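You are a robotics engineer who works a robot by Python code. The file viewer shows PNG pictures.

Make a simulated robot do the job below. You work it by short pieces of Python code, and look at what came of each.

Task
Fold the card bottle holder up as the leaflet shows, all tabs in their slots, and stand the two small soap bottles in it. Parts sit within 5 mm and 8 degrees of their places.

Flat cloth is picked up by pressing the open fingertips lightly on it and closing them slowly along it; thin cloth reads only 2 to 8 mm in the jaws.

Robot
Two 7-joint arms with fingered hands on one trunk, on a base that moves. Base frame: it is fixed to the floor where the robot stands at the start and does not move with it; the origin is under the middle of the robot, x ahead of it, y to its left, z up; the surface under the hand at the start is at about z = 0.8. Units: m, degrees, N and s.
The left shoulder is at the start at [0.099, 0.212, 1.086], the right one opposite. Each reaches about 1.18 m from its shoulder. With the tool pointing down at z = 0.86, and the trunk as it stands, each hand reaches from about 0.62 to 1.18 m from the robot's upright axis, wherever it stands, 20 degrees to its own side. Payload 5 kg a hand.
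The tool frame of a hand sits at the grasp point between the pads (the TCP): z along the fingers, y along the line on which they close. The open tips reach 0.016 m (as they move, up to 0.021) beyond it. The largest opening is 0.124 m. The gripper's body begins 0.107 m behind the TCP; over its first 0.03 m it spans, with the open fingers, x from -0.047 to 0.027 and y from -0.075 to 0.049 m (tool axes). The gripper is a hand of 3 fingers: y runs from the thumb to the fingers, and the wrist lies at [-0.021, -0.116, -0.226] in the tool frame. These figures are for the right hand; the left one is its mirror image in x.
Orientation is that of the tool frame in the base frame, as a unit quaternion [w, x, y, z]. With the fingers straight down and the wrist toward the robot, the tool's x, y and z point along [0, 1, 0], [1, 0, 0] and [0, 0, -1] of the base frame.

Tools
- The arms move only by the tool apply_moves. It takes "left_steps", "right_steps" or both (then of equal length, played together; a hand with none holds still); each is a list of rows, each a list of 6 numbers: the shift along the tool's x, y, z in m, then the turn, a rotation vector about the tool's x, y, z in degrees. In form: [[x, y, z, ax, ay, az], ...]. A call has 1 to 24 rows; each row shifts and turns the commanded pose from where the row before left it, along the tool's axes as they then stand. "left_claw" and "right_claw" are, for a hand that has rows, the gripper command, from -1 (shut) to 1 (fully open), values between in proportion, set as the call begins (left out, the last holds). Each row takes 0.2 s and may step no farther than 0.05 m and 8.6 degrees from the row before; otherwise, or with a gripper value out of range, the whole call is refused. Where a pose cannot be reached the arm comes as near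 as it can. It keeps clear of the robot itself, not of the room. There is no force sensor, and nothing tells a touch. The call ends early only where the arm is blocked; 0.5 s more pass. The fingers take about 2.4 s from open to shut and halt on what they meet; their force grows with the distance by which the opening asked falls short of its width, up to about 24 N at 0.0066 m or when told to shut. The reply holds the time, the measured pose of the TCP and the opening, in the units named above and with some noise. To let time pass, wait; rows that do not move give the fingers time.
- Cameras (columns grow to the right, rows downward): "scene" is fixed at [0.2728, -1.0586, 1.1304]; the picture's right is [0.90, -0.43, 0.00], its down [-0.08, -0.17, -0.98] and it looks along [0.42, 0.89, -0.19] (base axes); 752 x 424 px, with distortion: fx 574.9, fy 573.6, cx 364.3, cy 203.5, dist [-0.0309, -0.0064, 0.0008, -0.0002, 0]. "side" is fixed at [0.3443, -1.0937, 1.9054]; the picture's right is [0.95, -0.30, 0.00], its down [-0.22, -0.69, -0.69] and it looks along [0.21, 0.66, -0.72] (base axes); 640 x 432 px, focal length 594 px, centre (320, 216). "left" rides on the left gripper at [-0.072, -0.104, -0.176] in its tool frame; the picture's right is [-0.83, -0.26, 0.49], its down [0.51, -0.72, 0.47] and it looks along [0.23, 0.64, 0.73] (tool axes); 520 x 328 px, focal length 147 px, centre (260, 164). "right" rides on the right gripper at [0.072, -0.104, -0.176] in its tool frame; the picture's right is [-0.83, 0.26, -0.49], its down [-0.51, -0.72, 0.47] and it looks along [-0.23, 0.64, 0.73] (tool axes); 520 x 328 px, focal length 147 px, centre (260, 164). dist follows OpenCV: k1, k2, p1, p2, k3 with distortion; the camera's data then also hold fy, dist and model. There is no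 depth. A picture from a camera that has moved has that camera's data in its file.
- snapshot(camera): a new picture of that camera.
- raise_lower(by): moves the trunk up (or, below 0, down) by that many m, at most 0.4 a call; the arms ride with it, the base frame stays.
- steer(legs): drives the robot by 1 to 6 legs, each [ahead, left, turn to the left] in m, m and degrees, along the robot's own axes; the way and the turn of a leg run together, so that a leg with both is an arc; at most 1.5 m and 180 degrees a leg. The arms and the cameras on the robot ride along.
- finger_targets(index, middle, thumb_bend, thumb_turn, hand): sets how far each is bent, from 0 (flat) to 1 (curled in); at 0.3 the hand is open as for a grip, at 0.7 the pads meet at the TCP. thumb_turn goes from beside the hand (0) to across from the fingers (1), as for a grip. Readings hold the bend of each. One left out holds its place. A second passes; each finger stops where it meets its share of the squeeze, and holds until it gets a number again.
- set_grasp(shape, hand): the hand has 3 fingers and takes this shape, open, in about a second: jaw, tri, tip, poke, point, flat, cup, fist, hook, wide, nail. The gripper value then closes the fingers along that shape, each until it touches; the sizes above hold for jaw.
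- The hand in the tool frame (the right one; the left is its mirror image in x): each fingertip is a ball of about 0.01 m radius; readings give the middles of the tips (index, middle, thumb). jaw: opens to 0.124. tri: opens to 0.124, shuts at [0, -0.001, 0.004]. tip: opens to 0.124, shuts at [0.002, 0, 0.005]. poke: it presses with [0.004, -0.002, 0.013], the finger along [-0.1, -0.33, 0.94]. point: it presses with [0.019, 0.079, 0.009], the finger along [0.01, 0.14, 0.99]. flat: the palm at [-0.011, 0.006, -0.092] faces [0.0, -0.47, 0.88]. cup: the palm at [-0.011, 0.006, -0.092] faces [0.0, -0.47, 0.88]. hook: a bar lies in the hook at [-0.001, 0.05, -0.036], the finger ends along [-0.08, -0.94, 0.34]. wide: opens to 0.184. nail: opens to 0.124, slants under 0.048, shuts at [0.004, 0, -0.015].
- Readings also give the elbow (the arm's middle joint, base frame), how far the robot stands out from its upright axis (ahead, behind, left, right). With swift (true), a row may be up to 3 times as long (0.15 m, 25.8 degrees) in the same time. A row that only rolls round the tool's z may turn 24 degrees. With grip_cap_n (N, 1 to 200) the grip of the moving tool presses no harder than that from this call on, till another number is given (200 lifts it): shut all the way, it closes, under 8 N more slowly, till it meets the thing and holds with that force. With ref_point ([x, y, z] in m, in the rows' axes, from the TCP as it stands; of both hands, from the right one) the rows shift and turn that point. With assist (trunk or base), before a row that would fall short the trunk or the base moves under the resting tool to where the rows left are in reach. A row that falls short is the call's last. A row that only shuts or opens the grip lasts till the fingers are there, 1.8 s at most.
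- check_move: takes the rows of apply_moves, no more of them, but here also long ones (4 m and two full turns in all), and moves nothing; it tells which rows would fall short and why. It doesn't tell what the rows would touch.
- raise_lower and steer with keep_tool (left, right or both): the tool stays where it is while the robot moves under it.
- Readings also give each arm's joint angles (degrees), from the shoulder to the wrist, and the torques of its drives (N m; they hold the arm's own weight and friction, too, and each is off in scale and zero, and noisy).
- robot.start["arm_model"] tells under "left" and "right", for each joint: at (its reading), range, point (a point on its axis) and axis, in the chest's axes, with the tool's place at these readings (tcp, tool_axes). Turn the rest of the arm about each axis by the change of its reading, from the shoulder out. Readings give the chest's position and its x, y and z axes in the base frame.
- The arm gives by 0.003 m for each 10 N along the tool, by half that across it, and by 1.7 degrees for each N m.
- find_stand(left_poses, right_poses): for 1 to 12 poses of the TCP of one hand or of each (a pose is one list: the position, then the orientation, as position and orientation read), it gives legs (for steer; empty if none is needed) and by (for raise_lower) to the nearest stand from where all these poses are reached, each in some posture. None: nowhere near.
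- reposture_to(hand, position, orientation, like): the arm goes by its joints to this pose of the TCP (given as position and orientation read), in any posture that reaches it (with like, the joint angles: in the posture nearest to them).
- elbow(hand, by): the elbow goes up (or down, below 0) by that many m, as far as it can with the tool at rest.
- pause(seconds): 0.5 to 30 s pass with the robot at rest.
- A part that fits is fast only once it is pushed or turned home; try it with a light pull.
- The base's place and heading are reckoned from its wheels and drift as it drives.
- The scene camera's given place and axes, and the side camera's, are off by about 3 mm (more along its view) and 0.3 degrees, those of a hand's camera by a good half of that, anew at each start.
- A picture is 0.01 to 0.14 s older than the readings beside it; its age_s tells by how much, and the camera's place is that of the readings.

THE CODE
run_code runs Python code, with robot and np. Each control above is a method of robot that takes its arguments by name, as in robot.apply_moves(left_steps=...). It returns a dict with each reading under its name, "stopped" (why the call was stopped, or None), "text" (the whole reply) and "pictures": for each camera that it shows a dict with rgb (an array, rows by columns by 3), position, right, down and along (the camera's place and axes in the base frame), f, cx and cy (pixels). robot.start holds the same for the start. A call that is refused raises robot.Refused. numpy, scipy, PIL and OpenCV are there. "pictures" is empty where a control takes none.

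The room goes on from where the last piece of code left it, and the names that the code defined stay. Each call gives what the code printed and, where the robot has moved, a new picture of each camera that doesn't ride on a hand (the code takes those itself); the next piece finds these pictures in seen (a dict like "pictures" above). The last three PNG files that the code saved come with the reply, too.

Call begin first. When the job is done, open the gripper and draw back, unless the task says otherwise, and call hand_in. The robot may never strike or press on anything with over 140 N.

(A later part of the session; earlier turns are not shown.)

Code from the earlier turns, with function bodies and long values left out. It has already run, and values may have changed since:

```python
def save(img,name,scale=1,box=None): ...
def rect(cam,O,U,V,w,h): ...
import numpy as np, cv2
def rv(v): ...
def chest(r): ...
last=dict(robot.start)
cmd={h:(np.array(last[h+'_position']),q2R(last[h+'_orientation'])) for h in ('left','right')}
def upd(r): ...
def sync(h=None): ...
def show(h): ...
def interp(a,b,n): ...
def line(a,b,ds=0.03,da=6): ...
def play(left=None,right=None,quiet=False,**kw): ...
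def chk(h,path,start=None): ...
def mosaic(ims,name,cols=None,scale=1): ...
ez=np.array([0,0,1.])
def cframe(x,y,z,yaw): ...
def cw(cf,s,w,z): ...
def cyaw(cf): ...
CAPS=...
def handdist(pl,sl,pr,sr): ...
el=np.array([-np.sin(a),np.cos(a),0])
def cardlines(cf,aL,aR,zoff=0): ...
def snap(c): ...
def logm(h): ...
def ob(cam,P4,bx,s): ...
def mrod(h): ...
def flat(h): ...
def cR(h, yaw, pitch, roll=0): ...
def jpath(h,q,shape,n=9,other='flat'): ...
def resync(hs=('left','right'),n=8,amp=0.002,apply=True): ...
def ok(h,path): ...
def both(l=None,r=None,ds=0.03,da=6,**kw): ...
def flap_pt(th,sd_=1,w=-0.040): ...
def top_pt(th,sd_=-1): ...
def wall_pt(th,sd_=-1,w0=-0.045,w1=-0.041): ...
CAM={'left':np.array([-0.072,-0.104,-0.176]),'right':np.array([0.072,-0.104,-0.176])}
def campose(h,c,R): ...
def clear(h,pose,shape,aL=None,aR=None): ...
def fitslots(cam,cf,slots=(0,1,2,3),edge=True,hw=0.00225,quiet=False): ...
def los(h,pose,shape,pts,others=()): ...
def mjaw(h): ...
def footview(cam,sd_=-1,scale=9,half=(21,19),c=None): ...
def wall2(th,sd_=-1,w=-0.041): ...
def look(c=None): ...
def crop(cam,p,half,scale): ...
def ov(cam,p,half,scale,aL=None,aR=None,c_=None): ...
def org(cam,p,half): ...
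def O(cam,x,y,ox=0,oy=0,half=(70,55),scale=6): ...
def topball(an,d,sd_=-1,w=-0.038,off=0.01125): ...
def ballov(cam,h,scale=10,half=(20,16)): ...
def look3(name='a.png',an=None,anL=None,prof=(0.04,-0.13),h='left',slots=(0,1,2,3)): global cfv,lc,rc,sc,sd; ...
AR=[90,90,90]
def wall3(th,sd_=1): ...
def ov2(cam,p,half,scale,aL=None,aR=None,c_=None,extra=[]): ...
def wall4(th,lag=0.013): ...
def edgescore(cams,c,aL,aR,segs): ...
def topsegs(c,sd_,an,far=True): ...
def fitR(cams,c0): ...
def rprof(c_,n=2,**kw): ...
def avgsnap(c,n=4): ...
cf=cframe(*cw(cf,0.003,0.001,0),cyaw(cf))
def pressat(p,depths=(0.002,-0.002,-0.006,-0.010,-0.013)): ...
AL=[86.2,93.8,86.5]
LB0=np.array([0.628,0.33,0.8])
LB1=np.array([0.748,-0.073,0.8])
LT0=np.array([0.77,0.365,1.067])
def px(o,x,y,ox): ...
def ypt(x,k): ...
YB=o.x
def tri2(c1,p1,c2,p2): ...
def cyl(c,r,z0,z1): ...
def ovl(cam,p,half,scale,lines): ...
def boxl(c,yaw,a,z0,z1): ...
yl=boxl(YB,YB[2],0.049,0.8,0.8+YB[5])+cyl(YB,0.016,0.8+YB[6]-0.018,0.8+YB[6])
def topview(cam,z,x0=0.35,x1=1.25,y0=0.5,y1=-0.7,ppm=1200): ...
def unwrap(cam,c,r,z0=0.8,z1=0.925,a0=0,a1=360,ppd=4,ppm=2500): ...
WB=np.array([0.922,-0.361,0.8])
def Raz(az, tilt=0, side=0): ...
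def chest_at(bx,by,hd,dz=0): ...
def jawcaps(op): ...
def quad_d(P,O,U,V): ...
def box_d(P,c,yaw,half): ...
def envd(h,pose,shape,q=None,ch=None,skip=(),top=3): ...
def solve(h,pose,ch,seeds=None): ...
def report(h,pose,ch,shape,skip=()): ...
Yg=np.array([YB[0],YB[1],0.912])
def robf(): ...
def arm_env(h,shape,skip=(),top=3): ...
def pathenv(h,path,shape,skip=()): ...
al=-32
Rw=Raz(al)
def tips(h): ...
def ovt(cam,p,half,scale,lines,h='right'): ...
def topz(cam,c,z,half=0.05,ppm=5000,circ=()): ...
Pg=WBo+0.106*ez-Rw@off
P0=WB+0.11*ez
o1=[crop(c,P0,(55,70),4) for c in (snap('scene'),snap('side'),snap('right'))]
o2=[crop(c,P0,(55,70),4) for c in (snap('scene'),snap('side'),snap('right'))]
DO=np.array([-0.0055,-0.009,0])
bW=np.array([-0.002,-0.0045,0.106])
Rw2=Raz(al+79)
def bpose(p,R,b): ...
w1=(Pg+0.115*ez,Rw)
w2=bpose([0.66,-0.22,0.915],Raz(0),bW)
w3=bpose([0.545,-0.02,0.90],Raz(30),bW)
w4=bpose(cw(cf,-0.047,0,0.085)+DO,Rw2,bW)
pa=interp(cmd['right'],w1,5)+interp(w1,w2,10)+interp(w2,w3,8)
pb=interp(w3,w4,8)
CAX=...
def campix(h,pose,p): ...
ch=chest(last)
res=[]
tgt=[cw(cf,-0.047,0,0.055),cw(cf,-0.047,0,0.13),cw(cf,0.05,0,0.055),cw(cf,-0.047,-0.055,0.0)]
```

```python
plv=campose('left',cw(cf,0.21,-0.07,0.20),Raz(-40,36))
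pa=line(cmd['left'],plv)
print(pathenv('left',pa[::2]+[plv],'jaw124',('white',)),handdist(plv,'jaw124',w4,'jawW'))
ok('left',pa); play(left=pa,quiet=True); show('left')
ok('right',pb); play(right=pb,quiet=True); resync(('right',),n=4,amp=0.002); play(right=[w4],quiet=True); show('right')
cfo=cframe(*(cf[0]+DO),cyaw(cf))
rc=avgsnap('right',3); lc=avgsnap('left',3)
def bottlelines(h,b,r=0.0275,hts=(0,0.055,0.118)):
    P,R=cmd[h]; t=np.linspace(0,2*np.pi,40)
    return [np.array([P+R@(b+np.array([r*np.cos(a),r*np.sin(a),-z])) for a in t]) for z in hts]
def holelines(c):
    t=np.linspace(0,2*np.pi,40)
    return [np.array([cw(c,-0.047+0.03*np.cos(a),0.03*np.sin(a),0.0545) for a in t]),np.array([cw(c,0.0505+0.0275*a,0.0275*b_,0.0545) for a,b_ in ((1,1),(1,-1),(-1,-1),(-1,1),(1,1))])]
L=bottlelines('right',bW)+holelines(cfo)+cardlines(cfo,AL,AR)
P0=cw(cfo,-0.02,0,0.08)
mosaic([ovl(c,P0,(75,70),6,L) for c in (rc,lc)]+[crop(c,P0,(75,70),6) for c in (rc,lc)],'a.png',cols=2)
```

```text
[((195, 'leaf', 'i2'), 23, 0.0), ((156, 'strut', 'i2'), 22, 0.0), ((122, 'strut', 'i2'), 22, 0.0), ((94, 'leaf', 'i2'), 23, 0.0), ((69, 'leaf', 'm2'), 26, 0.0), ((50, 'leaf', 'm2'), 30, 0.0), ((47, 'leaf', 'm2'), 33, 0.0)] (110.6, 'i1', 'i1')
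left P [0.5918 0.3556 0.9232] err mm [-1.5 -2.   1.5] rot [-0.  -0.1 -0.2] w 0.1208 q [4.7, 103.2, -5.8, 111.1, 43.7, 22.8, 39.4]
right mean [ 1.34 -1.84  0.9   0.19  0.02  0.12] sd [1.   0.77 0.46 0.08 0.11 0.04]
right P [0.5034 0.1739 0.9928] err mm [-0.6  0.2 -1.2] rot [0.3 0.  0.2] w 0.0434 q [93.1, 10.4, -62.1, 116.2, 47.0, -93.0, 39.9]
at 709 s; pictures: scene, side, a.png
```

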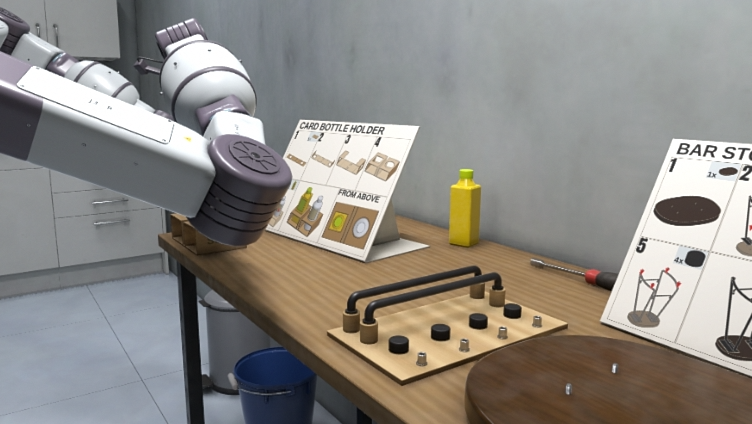

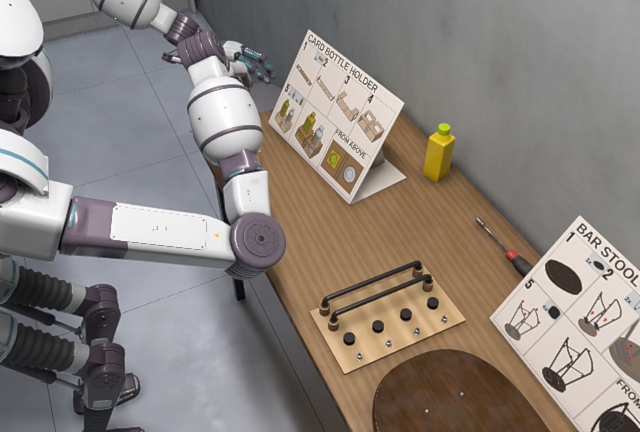

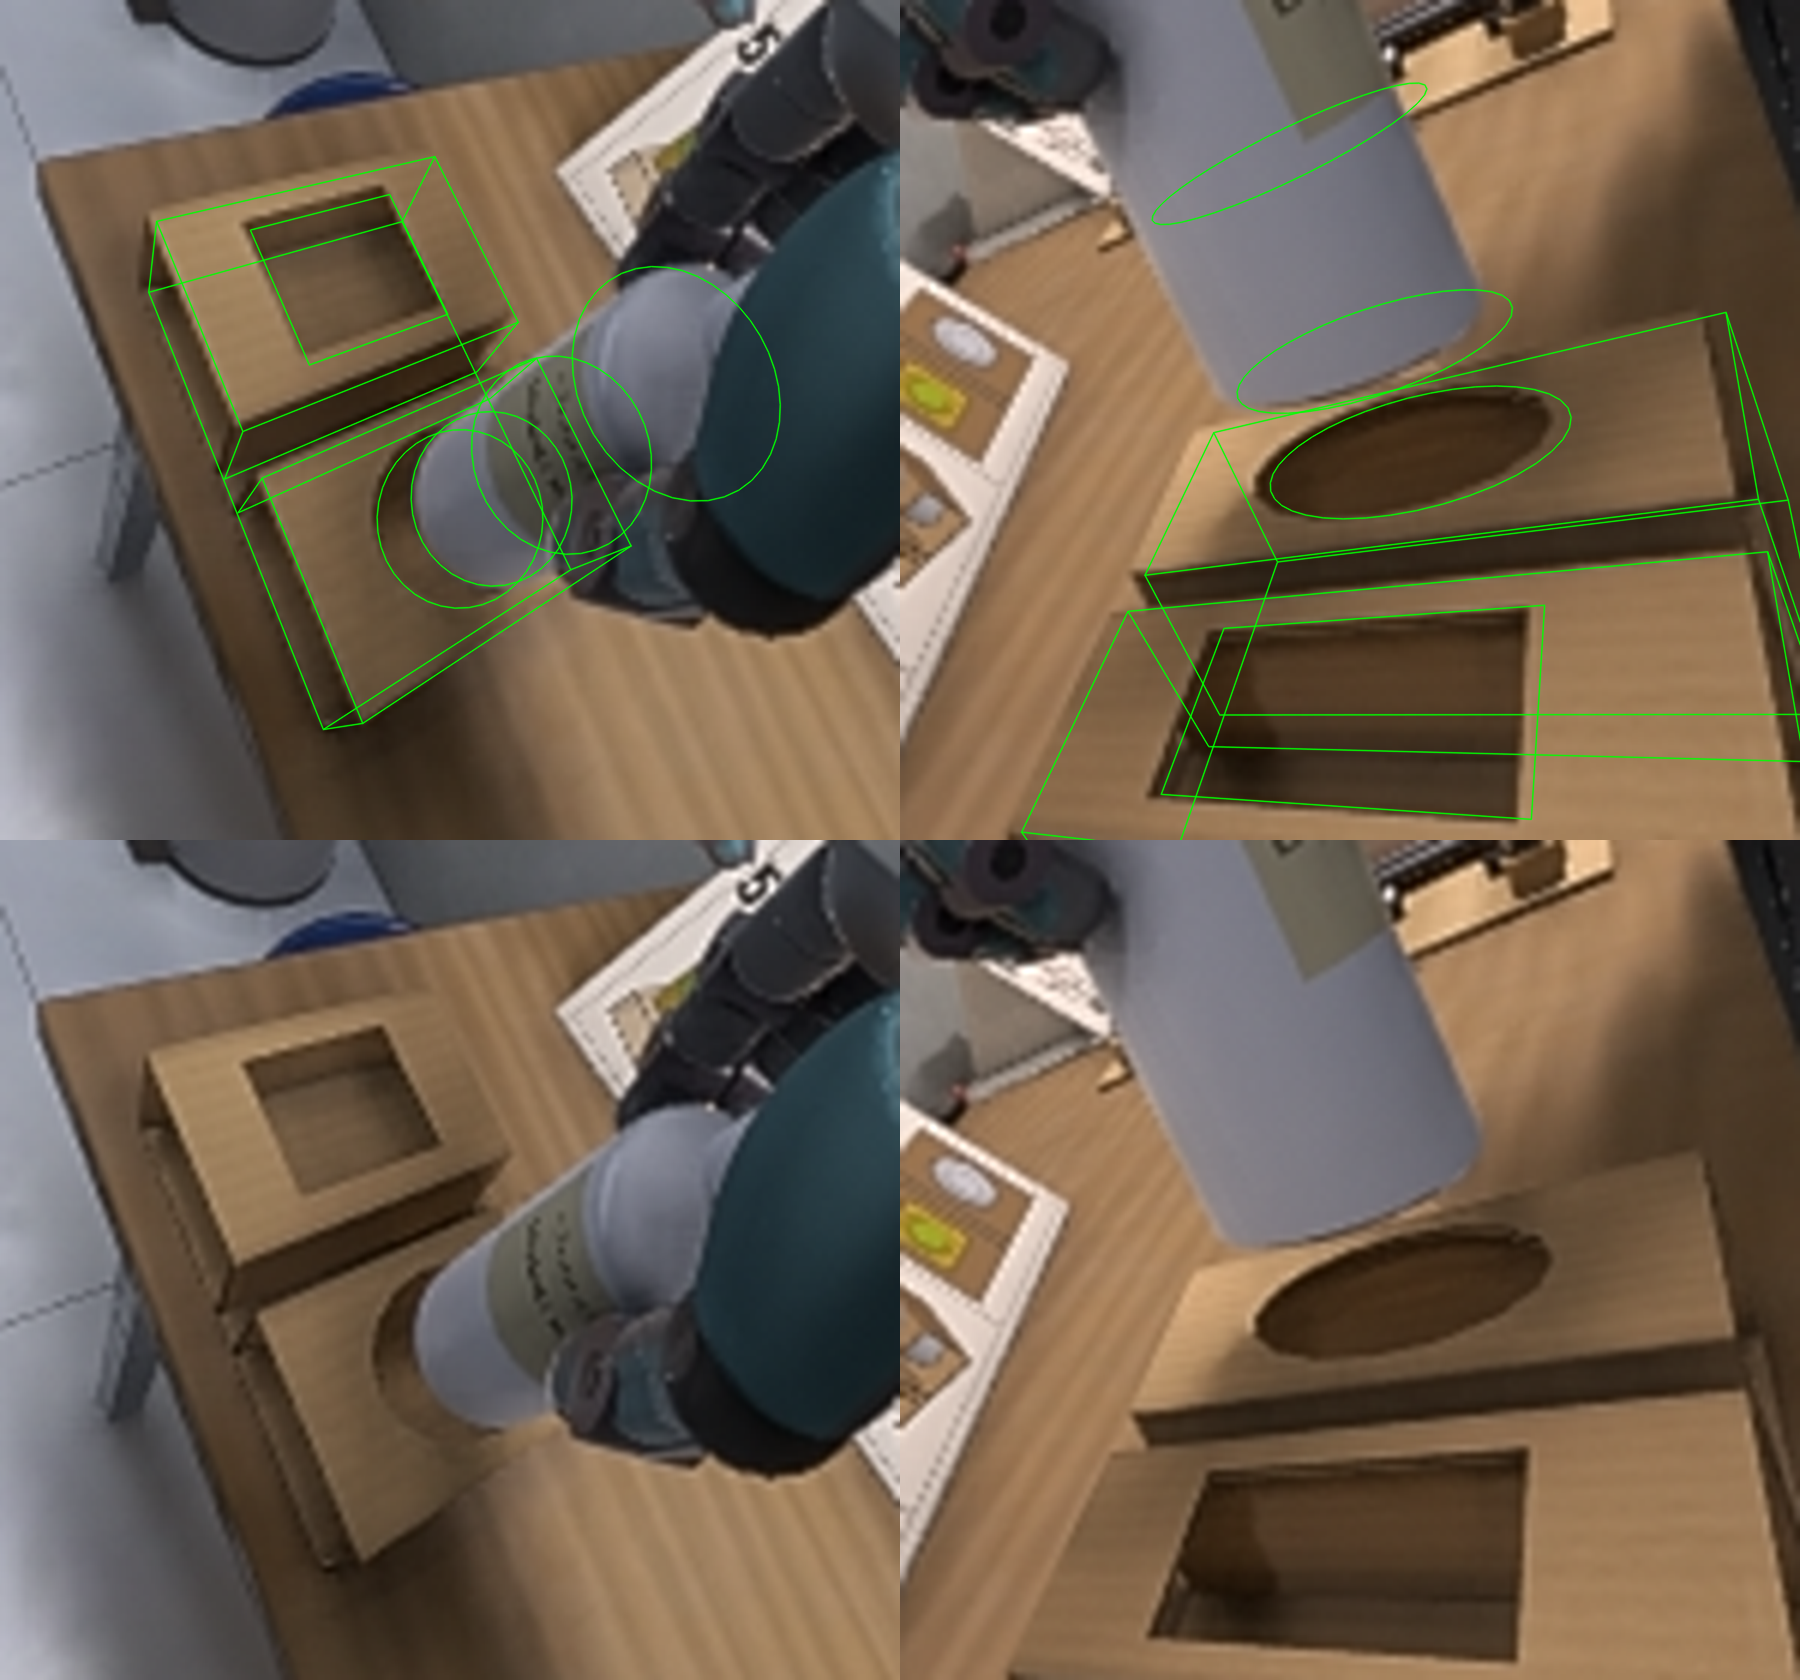

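```python
cfo=cframe(*cw(cfo,0.0015,0.0,0),cyaw(cfo))
tb=cw(cfo,-0.047,0.0,0.062)
play(right=interp(cmd['right'],bpose(tb,Rw2,bW),4),quiet=True); show('right')
rc=avgsnap('right',3); lc=avgsnap('left',3)
def ctop(cam,c,z,half=0.045,ppm=8000,circ=(),sq=()):
    O=np.array([c[0],c[1],z]); R=cf[1]
    im=rect(cam,O+R@np.array([half,half,0]),-2*half*R[:,1],-2*half*R[:,0],int(2*half*ppm)+1,int(2*half*ppm)+1).copy()
    im=(255*(im/255.)**0.7).astype(np.uint8); m=int(half*ppm)
    for r in circ: cv2.circle(im,(m,m),int(r*ppm),(0,255,0),1)
    for a in sq: k=int(a/2*ppm); cv2.rectangle(im,(m-k,m-k),(m+k,m+k),(0,255,0),1)
    cv2.drawMarker(im,(m,m),(255,0,0),cv2.MARKER_CROSS,12)
    return im
mosaic([ctop(c,tb,z,circ=(r,)) for c in (rc,lc) for z,r in ((0.803+0.0545,0.030),(0.803+0.063,0.027))],'a.png',cols=2)
```

```text
right P [0.5022 0.1749 0.97  ] err mm [-1.6 -0.3 -1. ] rot [0.3 0.  0.2] w 0.0434 q [92.0, 11.1, -63.9, 116.2, 45.5, -91.1, 40.1]
at 711 s; pictures: scene, side, a.png
```

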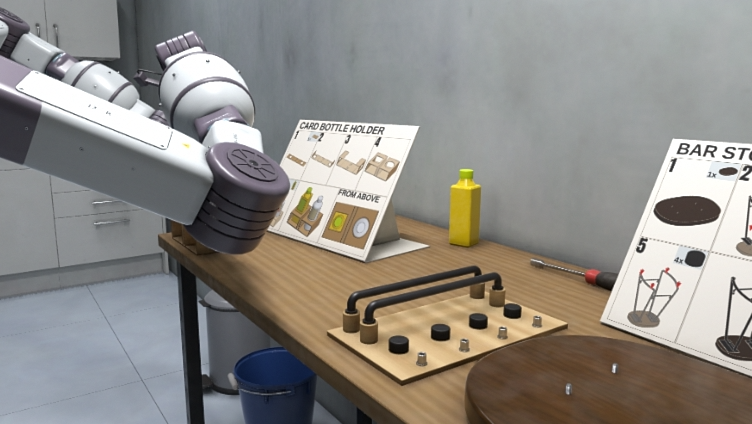

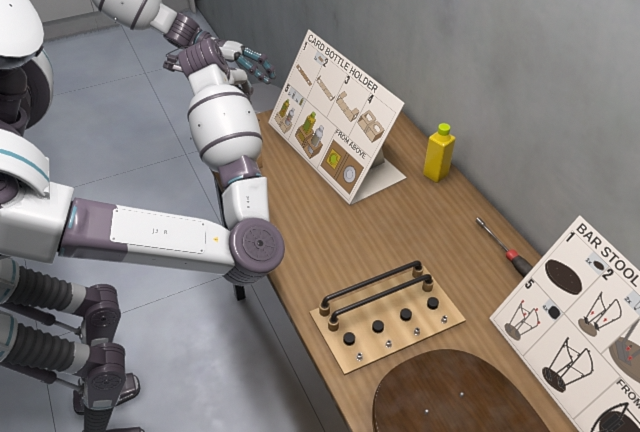

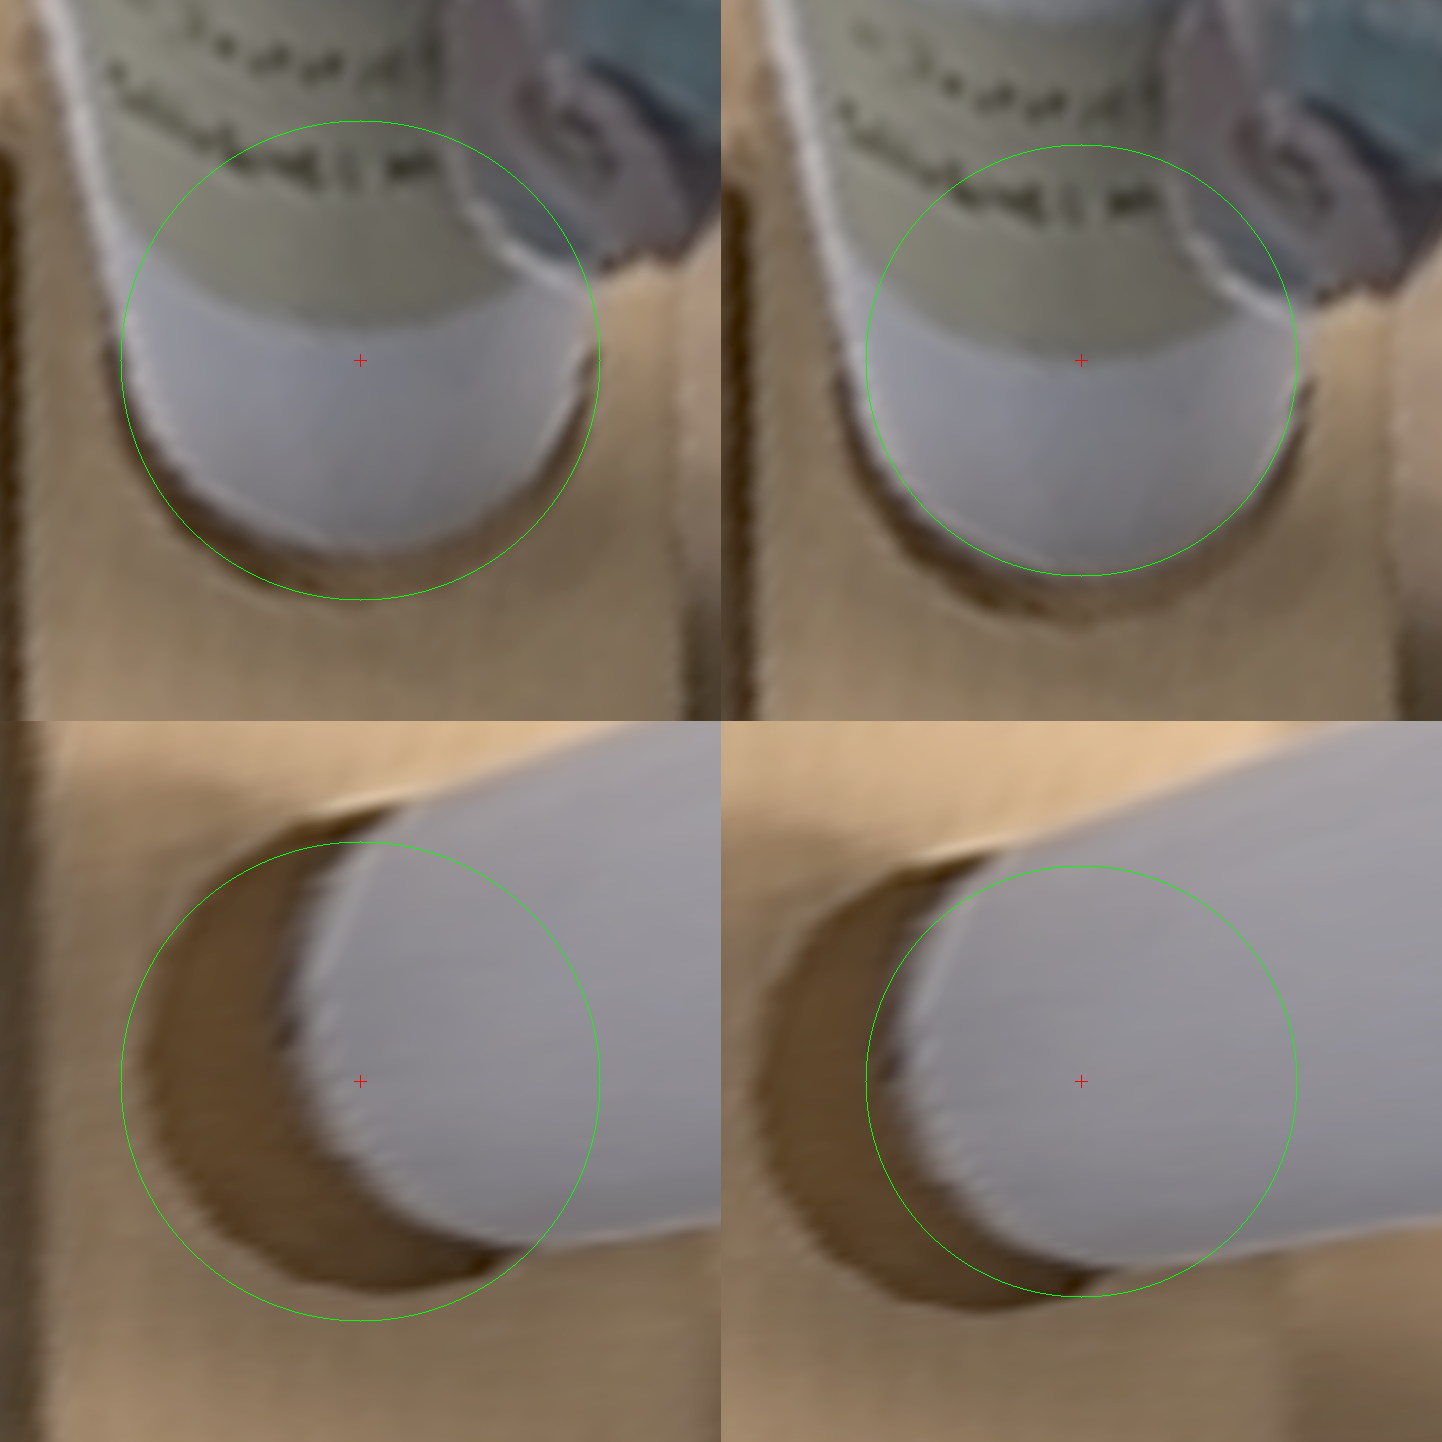

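```python
tb=cw(cfo,-0.0467,-0.0003,0.0)
zs=[0.058,0.054,0.050,0.045]
play(right=[bpose(tb+z*ez,Rw2,bW) for z in zs],quiet=True); show('right'); print(last['right_fingertips'],last['right_joint torques'])
a1=[crop(snap(c),P0,(75,70),4) for c in ('right','left')]
play(right=[bpose(tb+z*ez,Rw2,bW) for z in np.linspace(0.039,0.005,7)],quiet=True); show('right'); print(last['right_fingertips'],last['right_joint torques'])
rc=avgsnap('right',3); lc=avgsnap('left',3)
mosaic(a1+[crop(c,P0,(75,70),4) for c in (rc,lc)],'a.png',cols=2)
cL=tb+cf[1]@np.array([0.0035,-0.003,0])
save(np.vstack([unwrap(rc,tb,0.0272,z0=0.85,z1=0.935,a0=60,a1=300,ppd=6),unwrap(lc,cL,0.0272,z0=0.85,z1=0.935,a0=60,a1=300,ppd=6)]),'b.png')
```

```text
right P [0.5023 0.1764 0.953 ] err mm [-1.1  1.  -1. ] rot [0.2 0.2 0.2] w 0.0434 q [90.7, 11.4, -64.9, 116.0, 44.1, -89.9, 39.9]
[[0.0086, 0.0275, 0.0055], [-0.0155, 0.028, 0.0046], [-0.0011, -0.0398, 0.0043]] [37.03, -3.57, 16.56, 3.94, -0.78, 1.36, 0.14]
right P [0.503  0.1772 0.9121] err mm [-0.4  1.8 -1.9] rot [0.1 0.1 0.2] w 0.0429 q [87.8, 12.4, -66.9, 115.4, 40.9, -87.0, 39.1]
[[0.0086, 0.0275, 0.0055], [-0.0155, 0.028, 0.0046], [0.0009, -0.0397, 0.0042]] [37.43, -3.09, 17.35, 6.28, -0.6, 1.31, 0.21]
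at 714 s; pictures: scene, side, a.png, b.png
```

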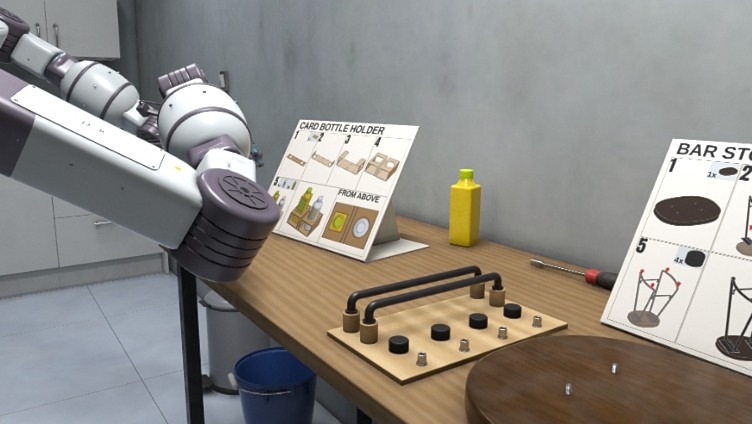

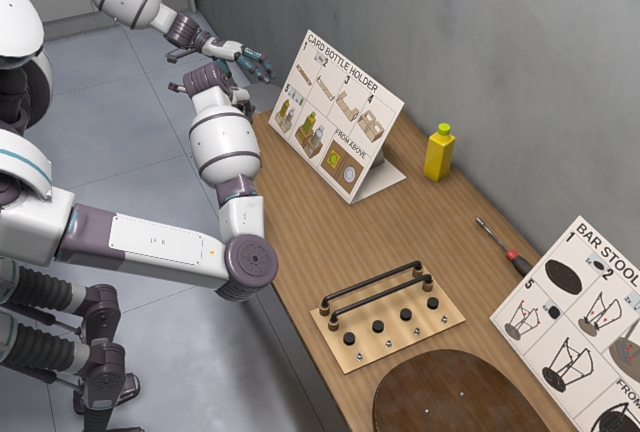

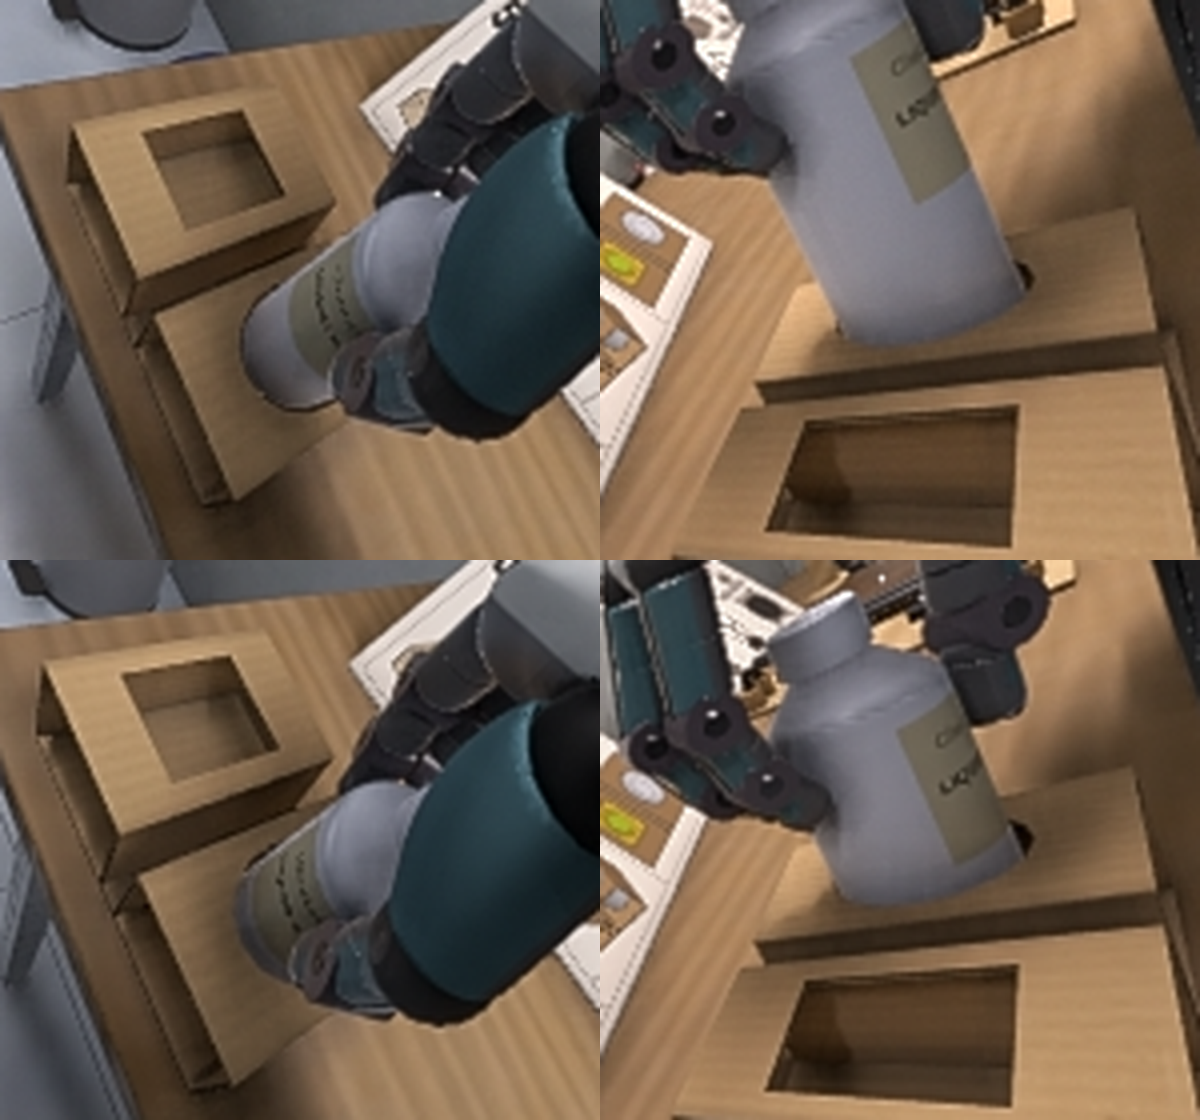

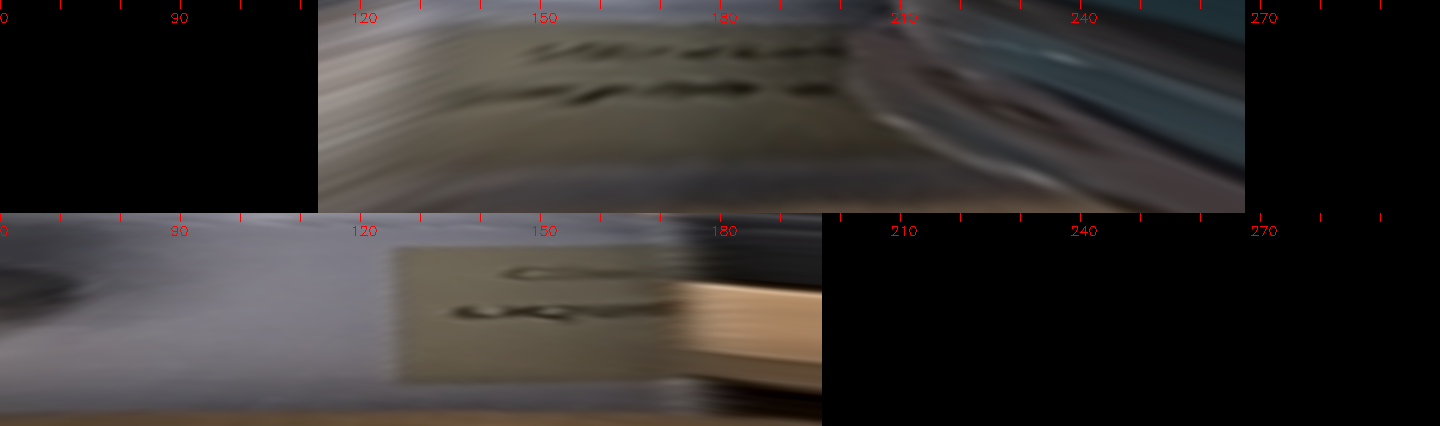

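```python
Rw3=Raz(al+79+2.5); tb2=tb+cf[1]@np.array([0,-0.0008,0])
play(right=[bpose(tb2+0.005*ez,Rw3,bW)],quiet=True)
for z in (0.003,0.001,-0.0005):
    play(right=[bpose(tb2+z*ez,Rw3,bW)],quiet=True); show('right'); print(last['right_joint torques'])
play(right=[cmd['right']]*5,right_claw=0.1,quiet=True); print(last['right_grip_width'],last['right_fingertips'])
play(right=[cmd['right']]*4,right_claw=0.5,quiet=True); print(last['right_grip_width'],last['right_fingertips'])
rc=avgsnap('right',2); lc=avgsnap('left',2)
mosaic([crop(c,P0,(75,70),5) for c in (rc,lc)],'a.png',cols=2)
```

```text
right P [0.5023 0.1747 0.911 ] err mm [-1.  0. -1.] rot [-0.1 -0.1  0.2] w 0.0429 q [87.9, 12.8, -66.9, 115.1, 42.3, -85.9, 36.6]
[37.41, -3.25, 17.67, 6.69, -0.7, 1.28, 0.31]
right P [0.5029 0.1767 0.9101] err mm [-0.4  2.   0.1] rot [-0.1 -0.1  0.2] w 0.043 q [87.8, 12.7, -67.0, 115.2, 42.2, -85.8, 36.6]
[36.04, -3.0, 16.1, 5.11, -0.61, 1.09, 0.18]
right P [0.5028 0.1763 0.9097] err mm [-0.5  1.6  1.2] rot [-0.1 -0.2  0.2] w 0.0435 q [87.7, 12.8, -67.0, 115.2, 42.1, -85.7, 36.6]
[34.12, -0.96, 13.74, 3.66, -0.56, 0.35, -0.03]
0.0692 [[0.0089, 0.0444, 0.0051], [-0.015, 0.0447, 0.0054], [0.0002, -0.0451, 0.0041]]
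0.0947 [[0.0097, 0.0565, 0.0055], [-0.0146, 0.0556, 0.0051], [-0.0001, -0.0583, 0.0036]]
at 719 s; pictures: scene, side, a.png
```

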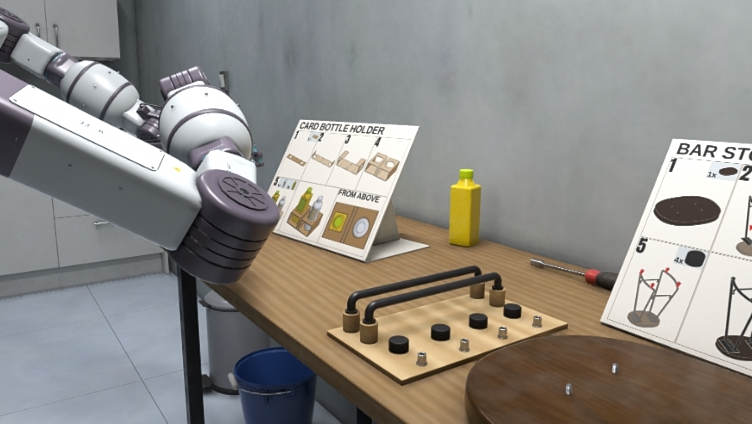

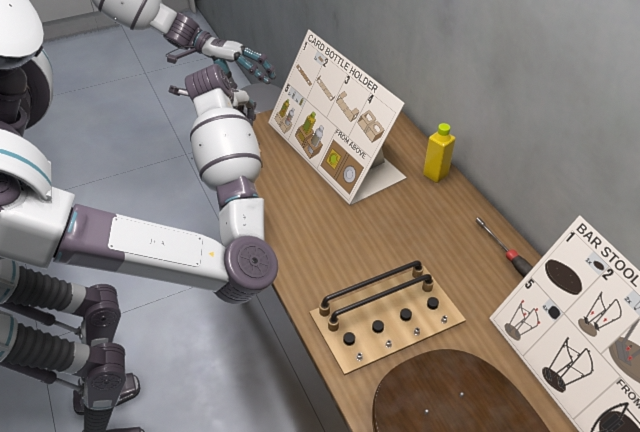

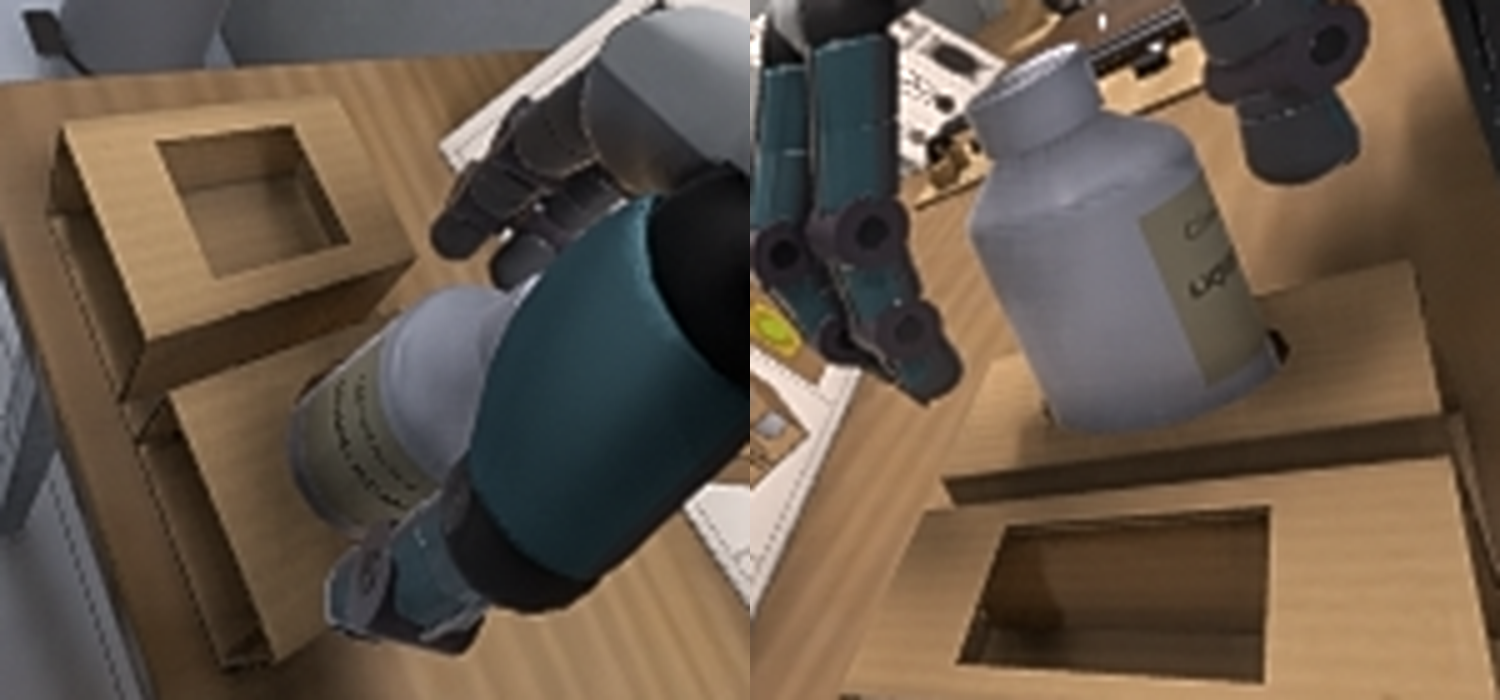

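```python
WB_old=WB.copy(); WB=cw(cf,-0.047,0,0)   # the obstacle 'white' now stands in the holder
P_,R_=cmd['right']
play(right=[(P_+d*ez,R_) for d in (0.01,0.025,0.045,0.07,0.095,0.12)],quiet=True)
rc=avgsnap('right',2); lc=avgsnap('left',2)
mosaic([crop(c,P0,(75,70),5) for c in (rc,lc)],'a.png',cols=2)
pr=(np.array([0.66,-0.22,1.06]),Raz(50))
pl=(np.array([0.52,0.56,1.06]),Raz(10,15))
print(pathenv('right',interp(cmd['right'],pr,6),'jaw90')); print(pathenv('left',interp(cmd['left'],pl,6),'jaw124'))
both(l=pl,r=pr,quiet=True)
ch=chest(last)
for bx,by,hd in ((-0.074,-0.044,0),(-0.02,-0.06,0),(-0.02,-0.2,10),(-0.02,-0.25,15)):
    Rz=rv([0,0,hd]); c2=(np.array([bx,by,0])+Rz@(ch[0]-np.array([-0.074,-0.0437,0])),Rz@ch[1])
    for sd_ in (35,45):
        R_=Raz(118.3,0,sd_); print((bx,by,hd),sd_,report('right',(Yg,R_),c2,'jaw80',('yellow',)),report('right',(Yg+0.1*ez-0.08*R_[:,2],R_),c2,'jaw80',('yellow',))[:2])
```

```text
[((61, 'white', 'i2'), 23, 0.0), ((95, 'white', 'i2'), 25, 0.0), ((155, 'white', 'i2'), 26, 0.0), ((180, 'leaf', 'm2'), 28, 0.0), ((179, 'leaf', 'm2'), 30, 0.0), ((196, 'tray', 'th2'), 31, 0.0)]
[((63, 'leaf', 'm2'), 29, 0.0), ((94, 'leaf', 'i2'), 26, 0.0), ((126, 'leaf', 'i2'), 24, 0.0), ((163, 'strut', 'i2'), 23, 0.0), ((204, 'strut', 'i2'), 23, 0.0), ((248, 'strut', 'i2'), 23, 0.0)]
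(-0.074, -0.044, 0) 35 none no
(-0.074, -0.044, 0) 45 none ([111, 14, -54, 40, 103, -72, -116], 36)
(-0.02, -0.06, 0) 35 ([109, 0, -45, 16, 91, -75, -125], 14, [(40, 'wall', 'th2'), (55, 'strut', 'palmB'), (63, 'leaf', 'palmB')]) ([112, 13, -54, 45, 100, -78, -103], 36)
(-0.02, -0.06, 0) 45 ([103, 11, -58, 38, 105, -63, -124], 33, [(40, 'wall', 'th2'), (41, 'strut', 'palmB'), (59, 'leaf', 'palmB')]) ([108, 21, -56, 59, 103, -67, -105], 43)
(-0.02, -0.2, 10) 35 ([106, 9, -56, 31, 98, -66, -111], 28, [(40, 'wall', 'th2'), (55, 'strut', 'palmB'), (63, 'leaf', 'palmB')]) ([111, 18, -55, 51, 96, -72, -93], 40)
(-0.02, -0.2, 10) 45 ([102, 16, -60, 45, 102, -55, -113], 38, [(40, 'wall', 'th2'), (41, 'strut', 'palmB'), (59, 'leaf', 'palmB')]) ([107, 25, -58, 65, 97, -60, -94], 47)
(-0.02, -0.25, 15) 35 ([103, 11, -46, 35, 87, -67, -107], 32, [(40, 'wall', 'th2'), (55, 'strut', 'palmB'), (63, 'leaf', 'palmB')]) ([110, 21, -55, 54, 94, -71, -90], 43)
(-0.02, -0.25, 15) 45 ([101, 19, -59, 48, 100, -53, -109], 42, [(40, 'wall', 'th2'), (41, 'strut', 'palmB'), (59, 'leaf', 'palmB')]) ([107, 28, -58, 66, 95, -59, -90], 50)
at 725 s; pictures: scene, side, a.png
```

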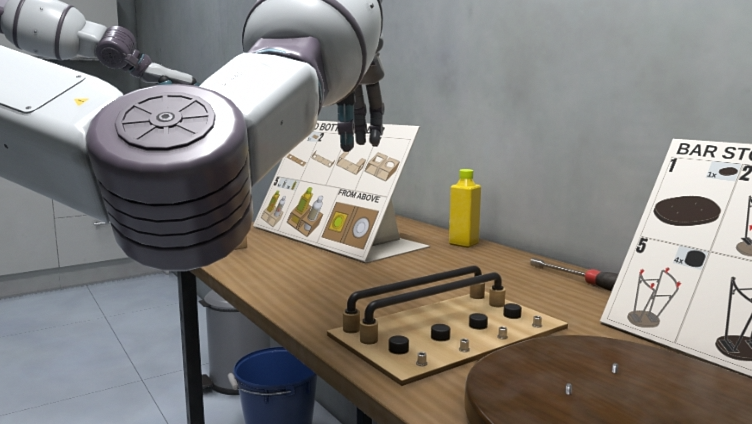

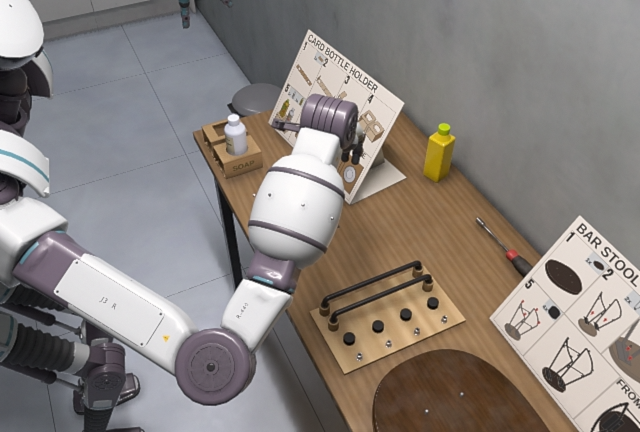

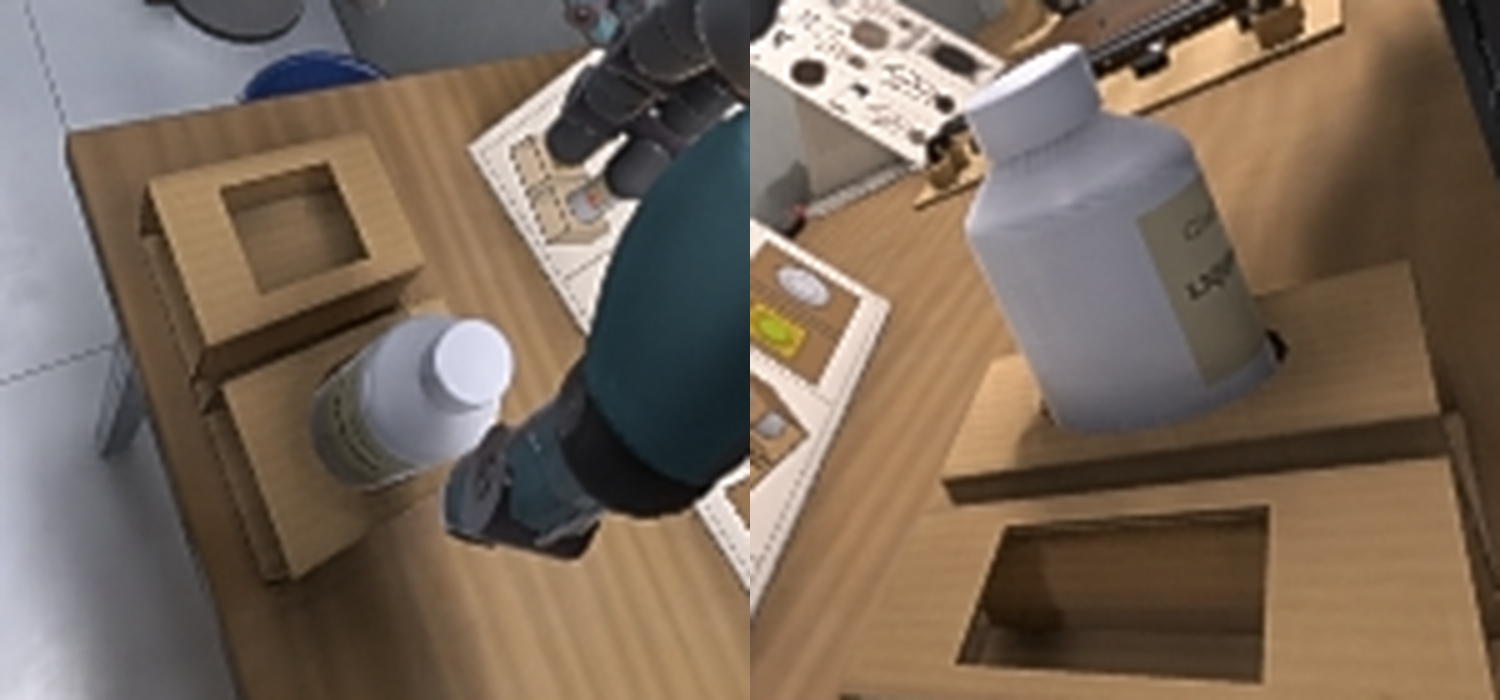

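```python
r=upd(robot.steer(legs=[[0.05,-0.175,0],[0,0,10]])); print(r['stopped'],last['robot x, y, heading']); sync()
RB=Raz(118.3,0,40); u28=np.array([np.cos(np.radians(28.3)),np.sin(np.radians(28.3)),0])
Yo=np.array([YB[0],YB[1],0.8])+DO
Pg=Yo+0.105*ez-0.006*u28
pre=(Pg-0.13*RB[:,2],RB); mid=(np.array([0.84,-0.22,1.04]),Raz(100,0,30))
pa=interp(cmd['right'],mid,12)+interp(mid,pre,7)
print(np.round(pre[0],3)); print(pathenv('right',pa[::2]+interp(pre,(Pg,RB),4),'jaw90',('yellow',)))
chk('right',pa)
```

```text
None [-0.0251, -0.2236, 9.8]
[ 0.931 -0.081  1.005]
[((179, 'tray', 'th2'), 32, 0.0), ((170, 'leaf', 'm2'), 34, 0.0), ((155, 'leaf', 'm2'), 36, 0.0), ((141, 'leaf', 'm2'), 38, 0.0), ((129, 'leaf', 'm2'), 40, 0.0), ((117, 'leaf', 'm2'), 41, 0.0), ((90, 'leaf', 'm2'), 43, 0.0), ((49, 'leaf', 'm2'), 44, 0.0), ((12, 'leaf', 'm2'), 46, 0.0), ((-12, 'leaf', 'm1'), 45, 0.0), ((-6, 'leaf', 'm1'), 42, 0.0), ((9, 'leaf', 'palmA'), 40, 0.0), ((29, 'leaf', 'palmB'), 36, 0.0), ((37, 'strut', 'palmB'), 33, 0.0)]
every row is in reach
right fingertips at the last pose, as now bent (base frame): [[0.901, -0.034, 0.994], [0.918, -0.025, 1.009], [0.96, -0.13, 1.0]]
at 728 s; pictures: scene, side
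```

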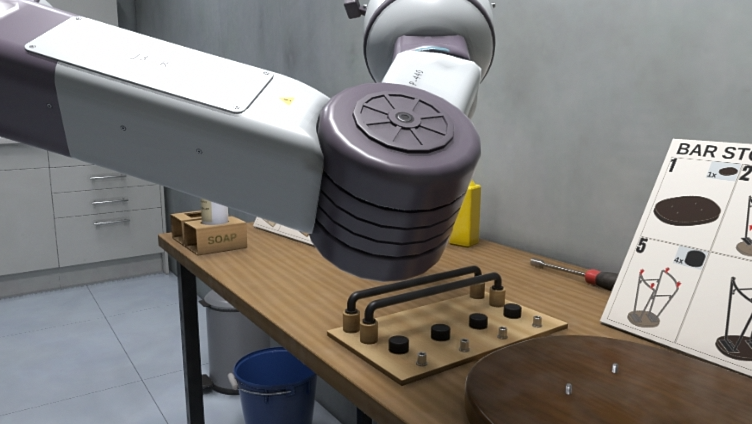

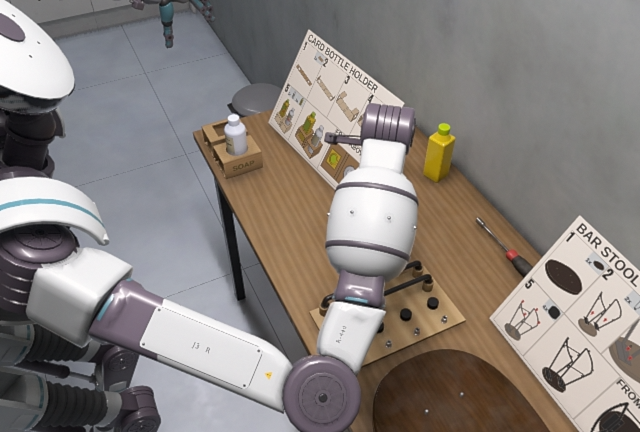

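```python
rc=avgsnap('right',3)
def quadl(O,U,V): return [np.array([O,O+U,O+U+V,O+V,O])]
obl=quadl(LB0,LB1-LB0,LT0-LB0)+quadl(np.array([0.81,0.385,0.8]),np.array([0.12,-0.405,0]),np.array([-0.07,-0.02,0.20]))+[np.array([np.array([1.085,-0.02,0.8])+el*t for t in (-0.3,0.3)])]
def dense(L): return [np.vstack([np.linspace(a,b,8) for a,b in zip(l[:-1],l[1:])]) for l in L]
save(ovl(rc,np.array([0.93,-0.03,0.92]),(85,70),8,dense(obl)+yl),'a.png')
v118=np.array([np.cos(np.radians(118.3)),np.sin(np.radians(118.3)),0])
for sd_ in (30,40):
  R_=Raz(118.3,0,sd_); print('tilt',sd_)
  for z in (0,0.03,0.06,0.09,0.12):
    print(z,[envd('right',(Pg-DO+a*u28+b*v118+z*ez,R_),'jaw80',skip=('table',) if (a or b) else ('table','yellow'),top=1)[0] for a,b in ((0,0),(-0.03,0),(-0.06,0),(0,-0.04),(-0.03,-0.06))])
```

```text
tilt 30
0 [(46, 'wall', 'th2'), (13, 'yellow', 'm2'), (6, 'strut', 'i1'), (-27, 'yellow', 'm2'), (-17, 'yellow', 'm2')]
0.03 [(46, 'wall', 'th2'), (13, 'yellow', 'm2'), (11, 'leaf', 'palmB'), (-27, 'yellow', 'm2'), (-17, 'yellow', 'm2')]
0.06 [(37, 'leaf', 'palmB'), (13, 'yellow', 'm2'), (1, 'leaf', 'i1'), (-20, 'yellow', 'i2'), (-8, 'yellow', 'm2')]
0.09 [(35, 'leaf', 'palmB'), (12, 'leaf', 'palmB'), (-8, 'leaf', 'i1'), (10, 'yellow', 'i2'), (15, 'yellow', 'i2')]
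0.12 [(46, 'wall', 'th2'), (24, 'leaf', 'i1'), (-3, 'leaf', 'i1'), (32, 'wall', 'th2'), (42, 'yellow', 'i2')]
tilt 40
0 [(41, 'strut', 'palmB'), (13, 'yellow', 'm2'), (-5, 'strut', 'i1'), (-27, 'yellow', 'm2'), (-16, 'yellow', 'm2')]
0.03 [(45, 'leaf', 'palmB'), (13, 'yellow', 'm2'), (5, 'strut', 'i1'), (-27, 'yellow', 'm2'), (-16, 'yellow', 'm2')]
0.06 [(31, 'leaf', 'palmB'), (11, 'leaf', 'palmB'), (-3, 'leaf', 'm1'), (-21, 'yellow', 'i2'), (-6, 'yellow', 'm2')]
0.09 [(22, 'leaf', 'palmB'), (2, 'leaf', 'i1'), (-9, 'leaf', 'i1'), (9, 'yellow', 'i2'), (14, 'yellow', 'i2')]
0.12 [(32, 'leaf', 'palmB'), (11, 'leaf', 'i1'), (-13, 'leaf', 'i1'), (31, 'wall', 'th2'), (41, 'yellow', 'i2')]
at 728 s; pictures: a.png
```

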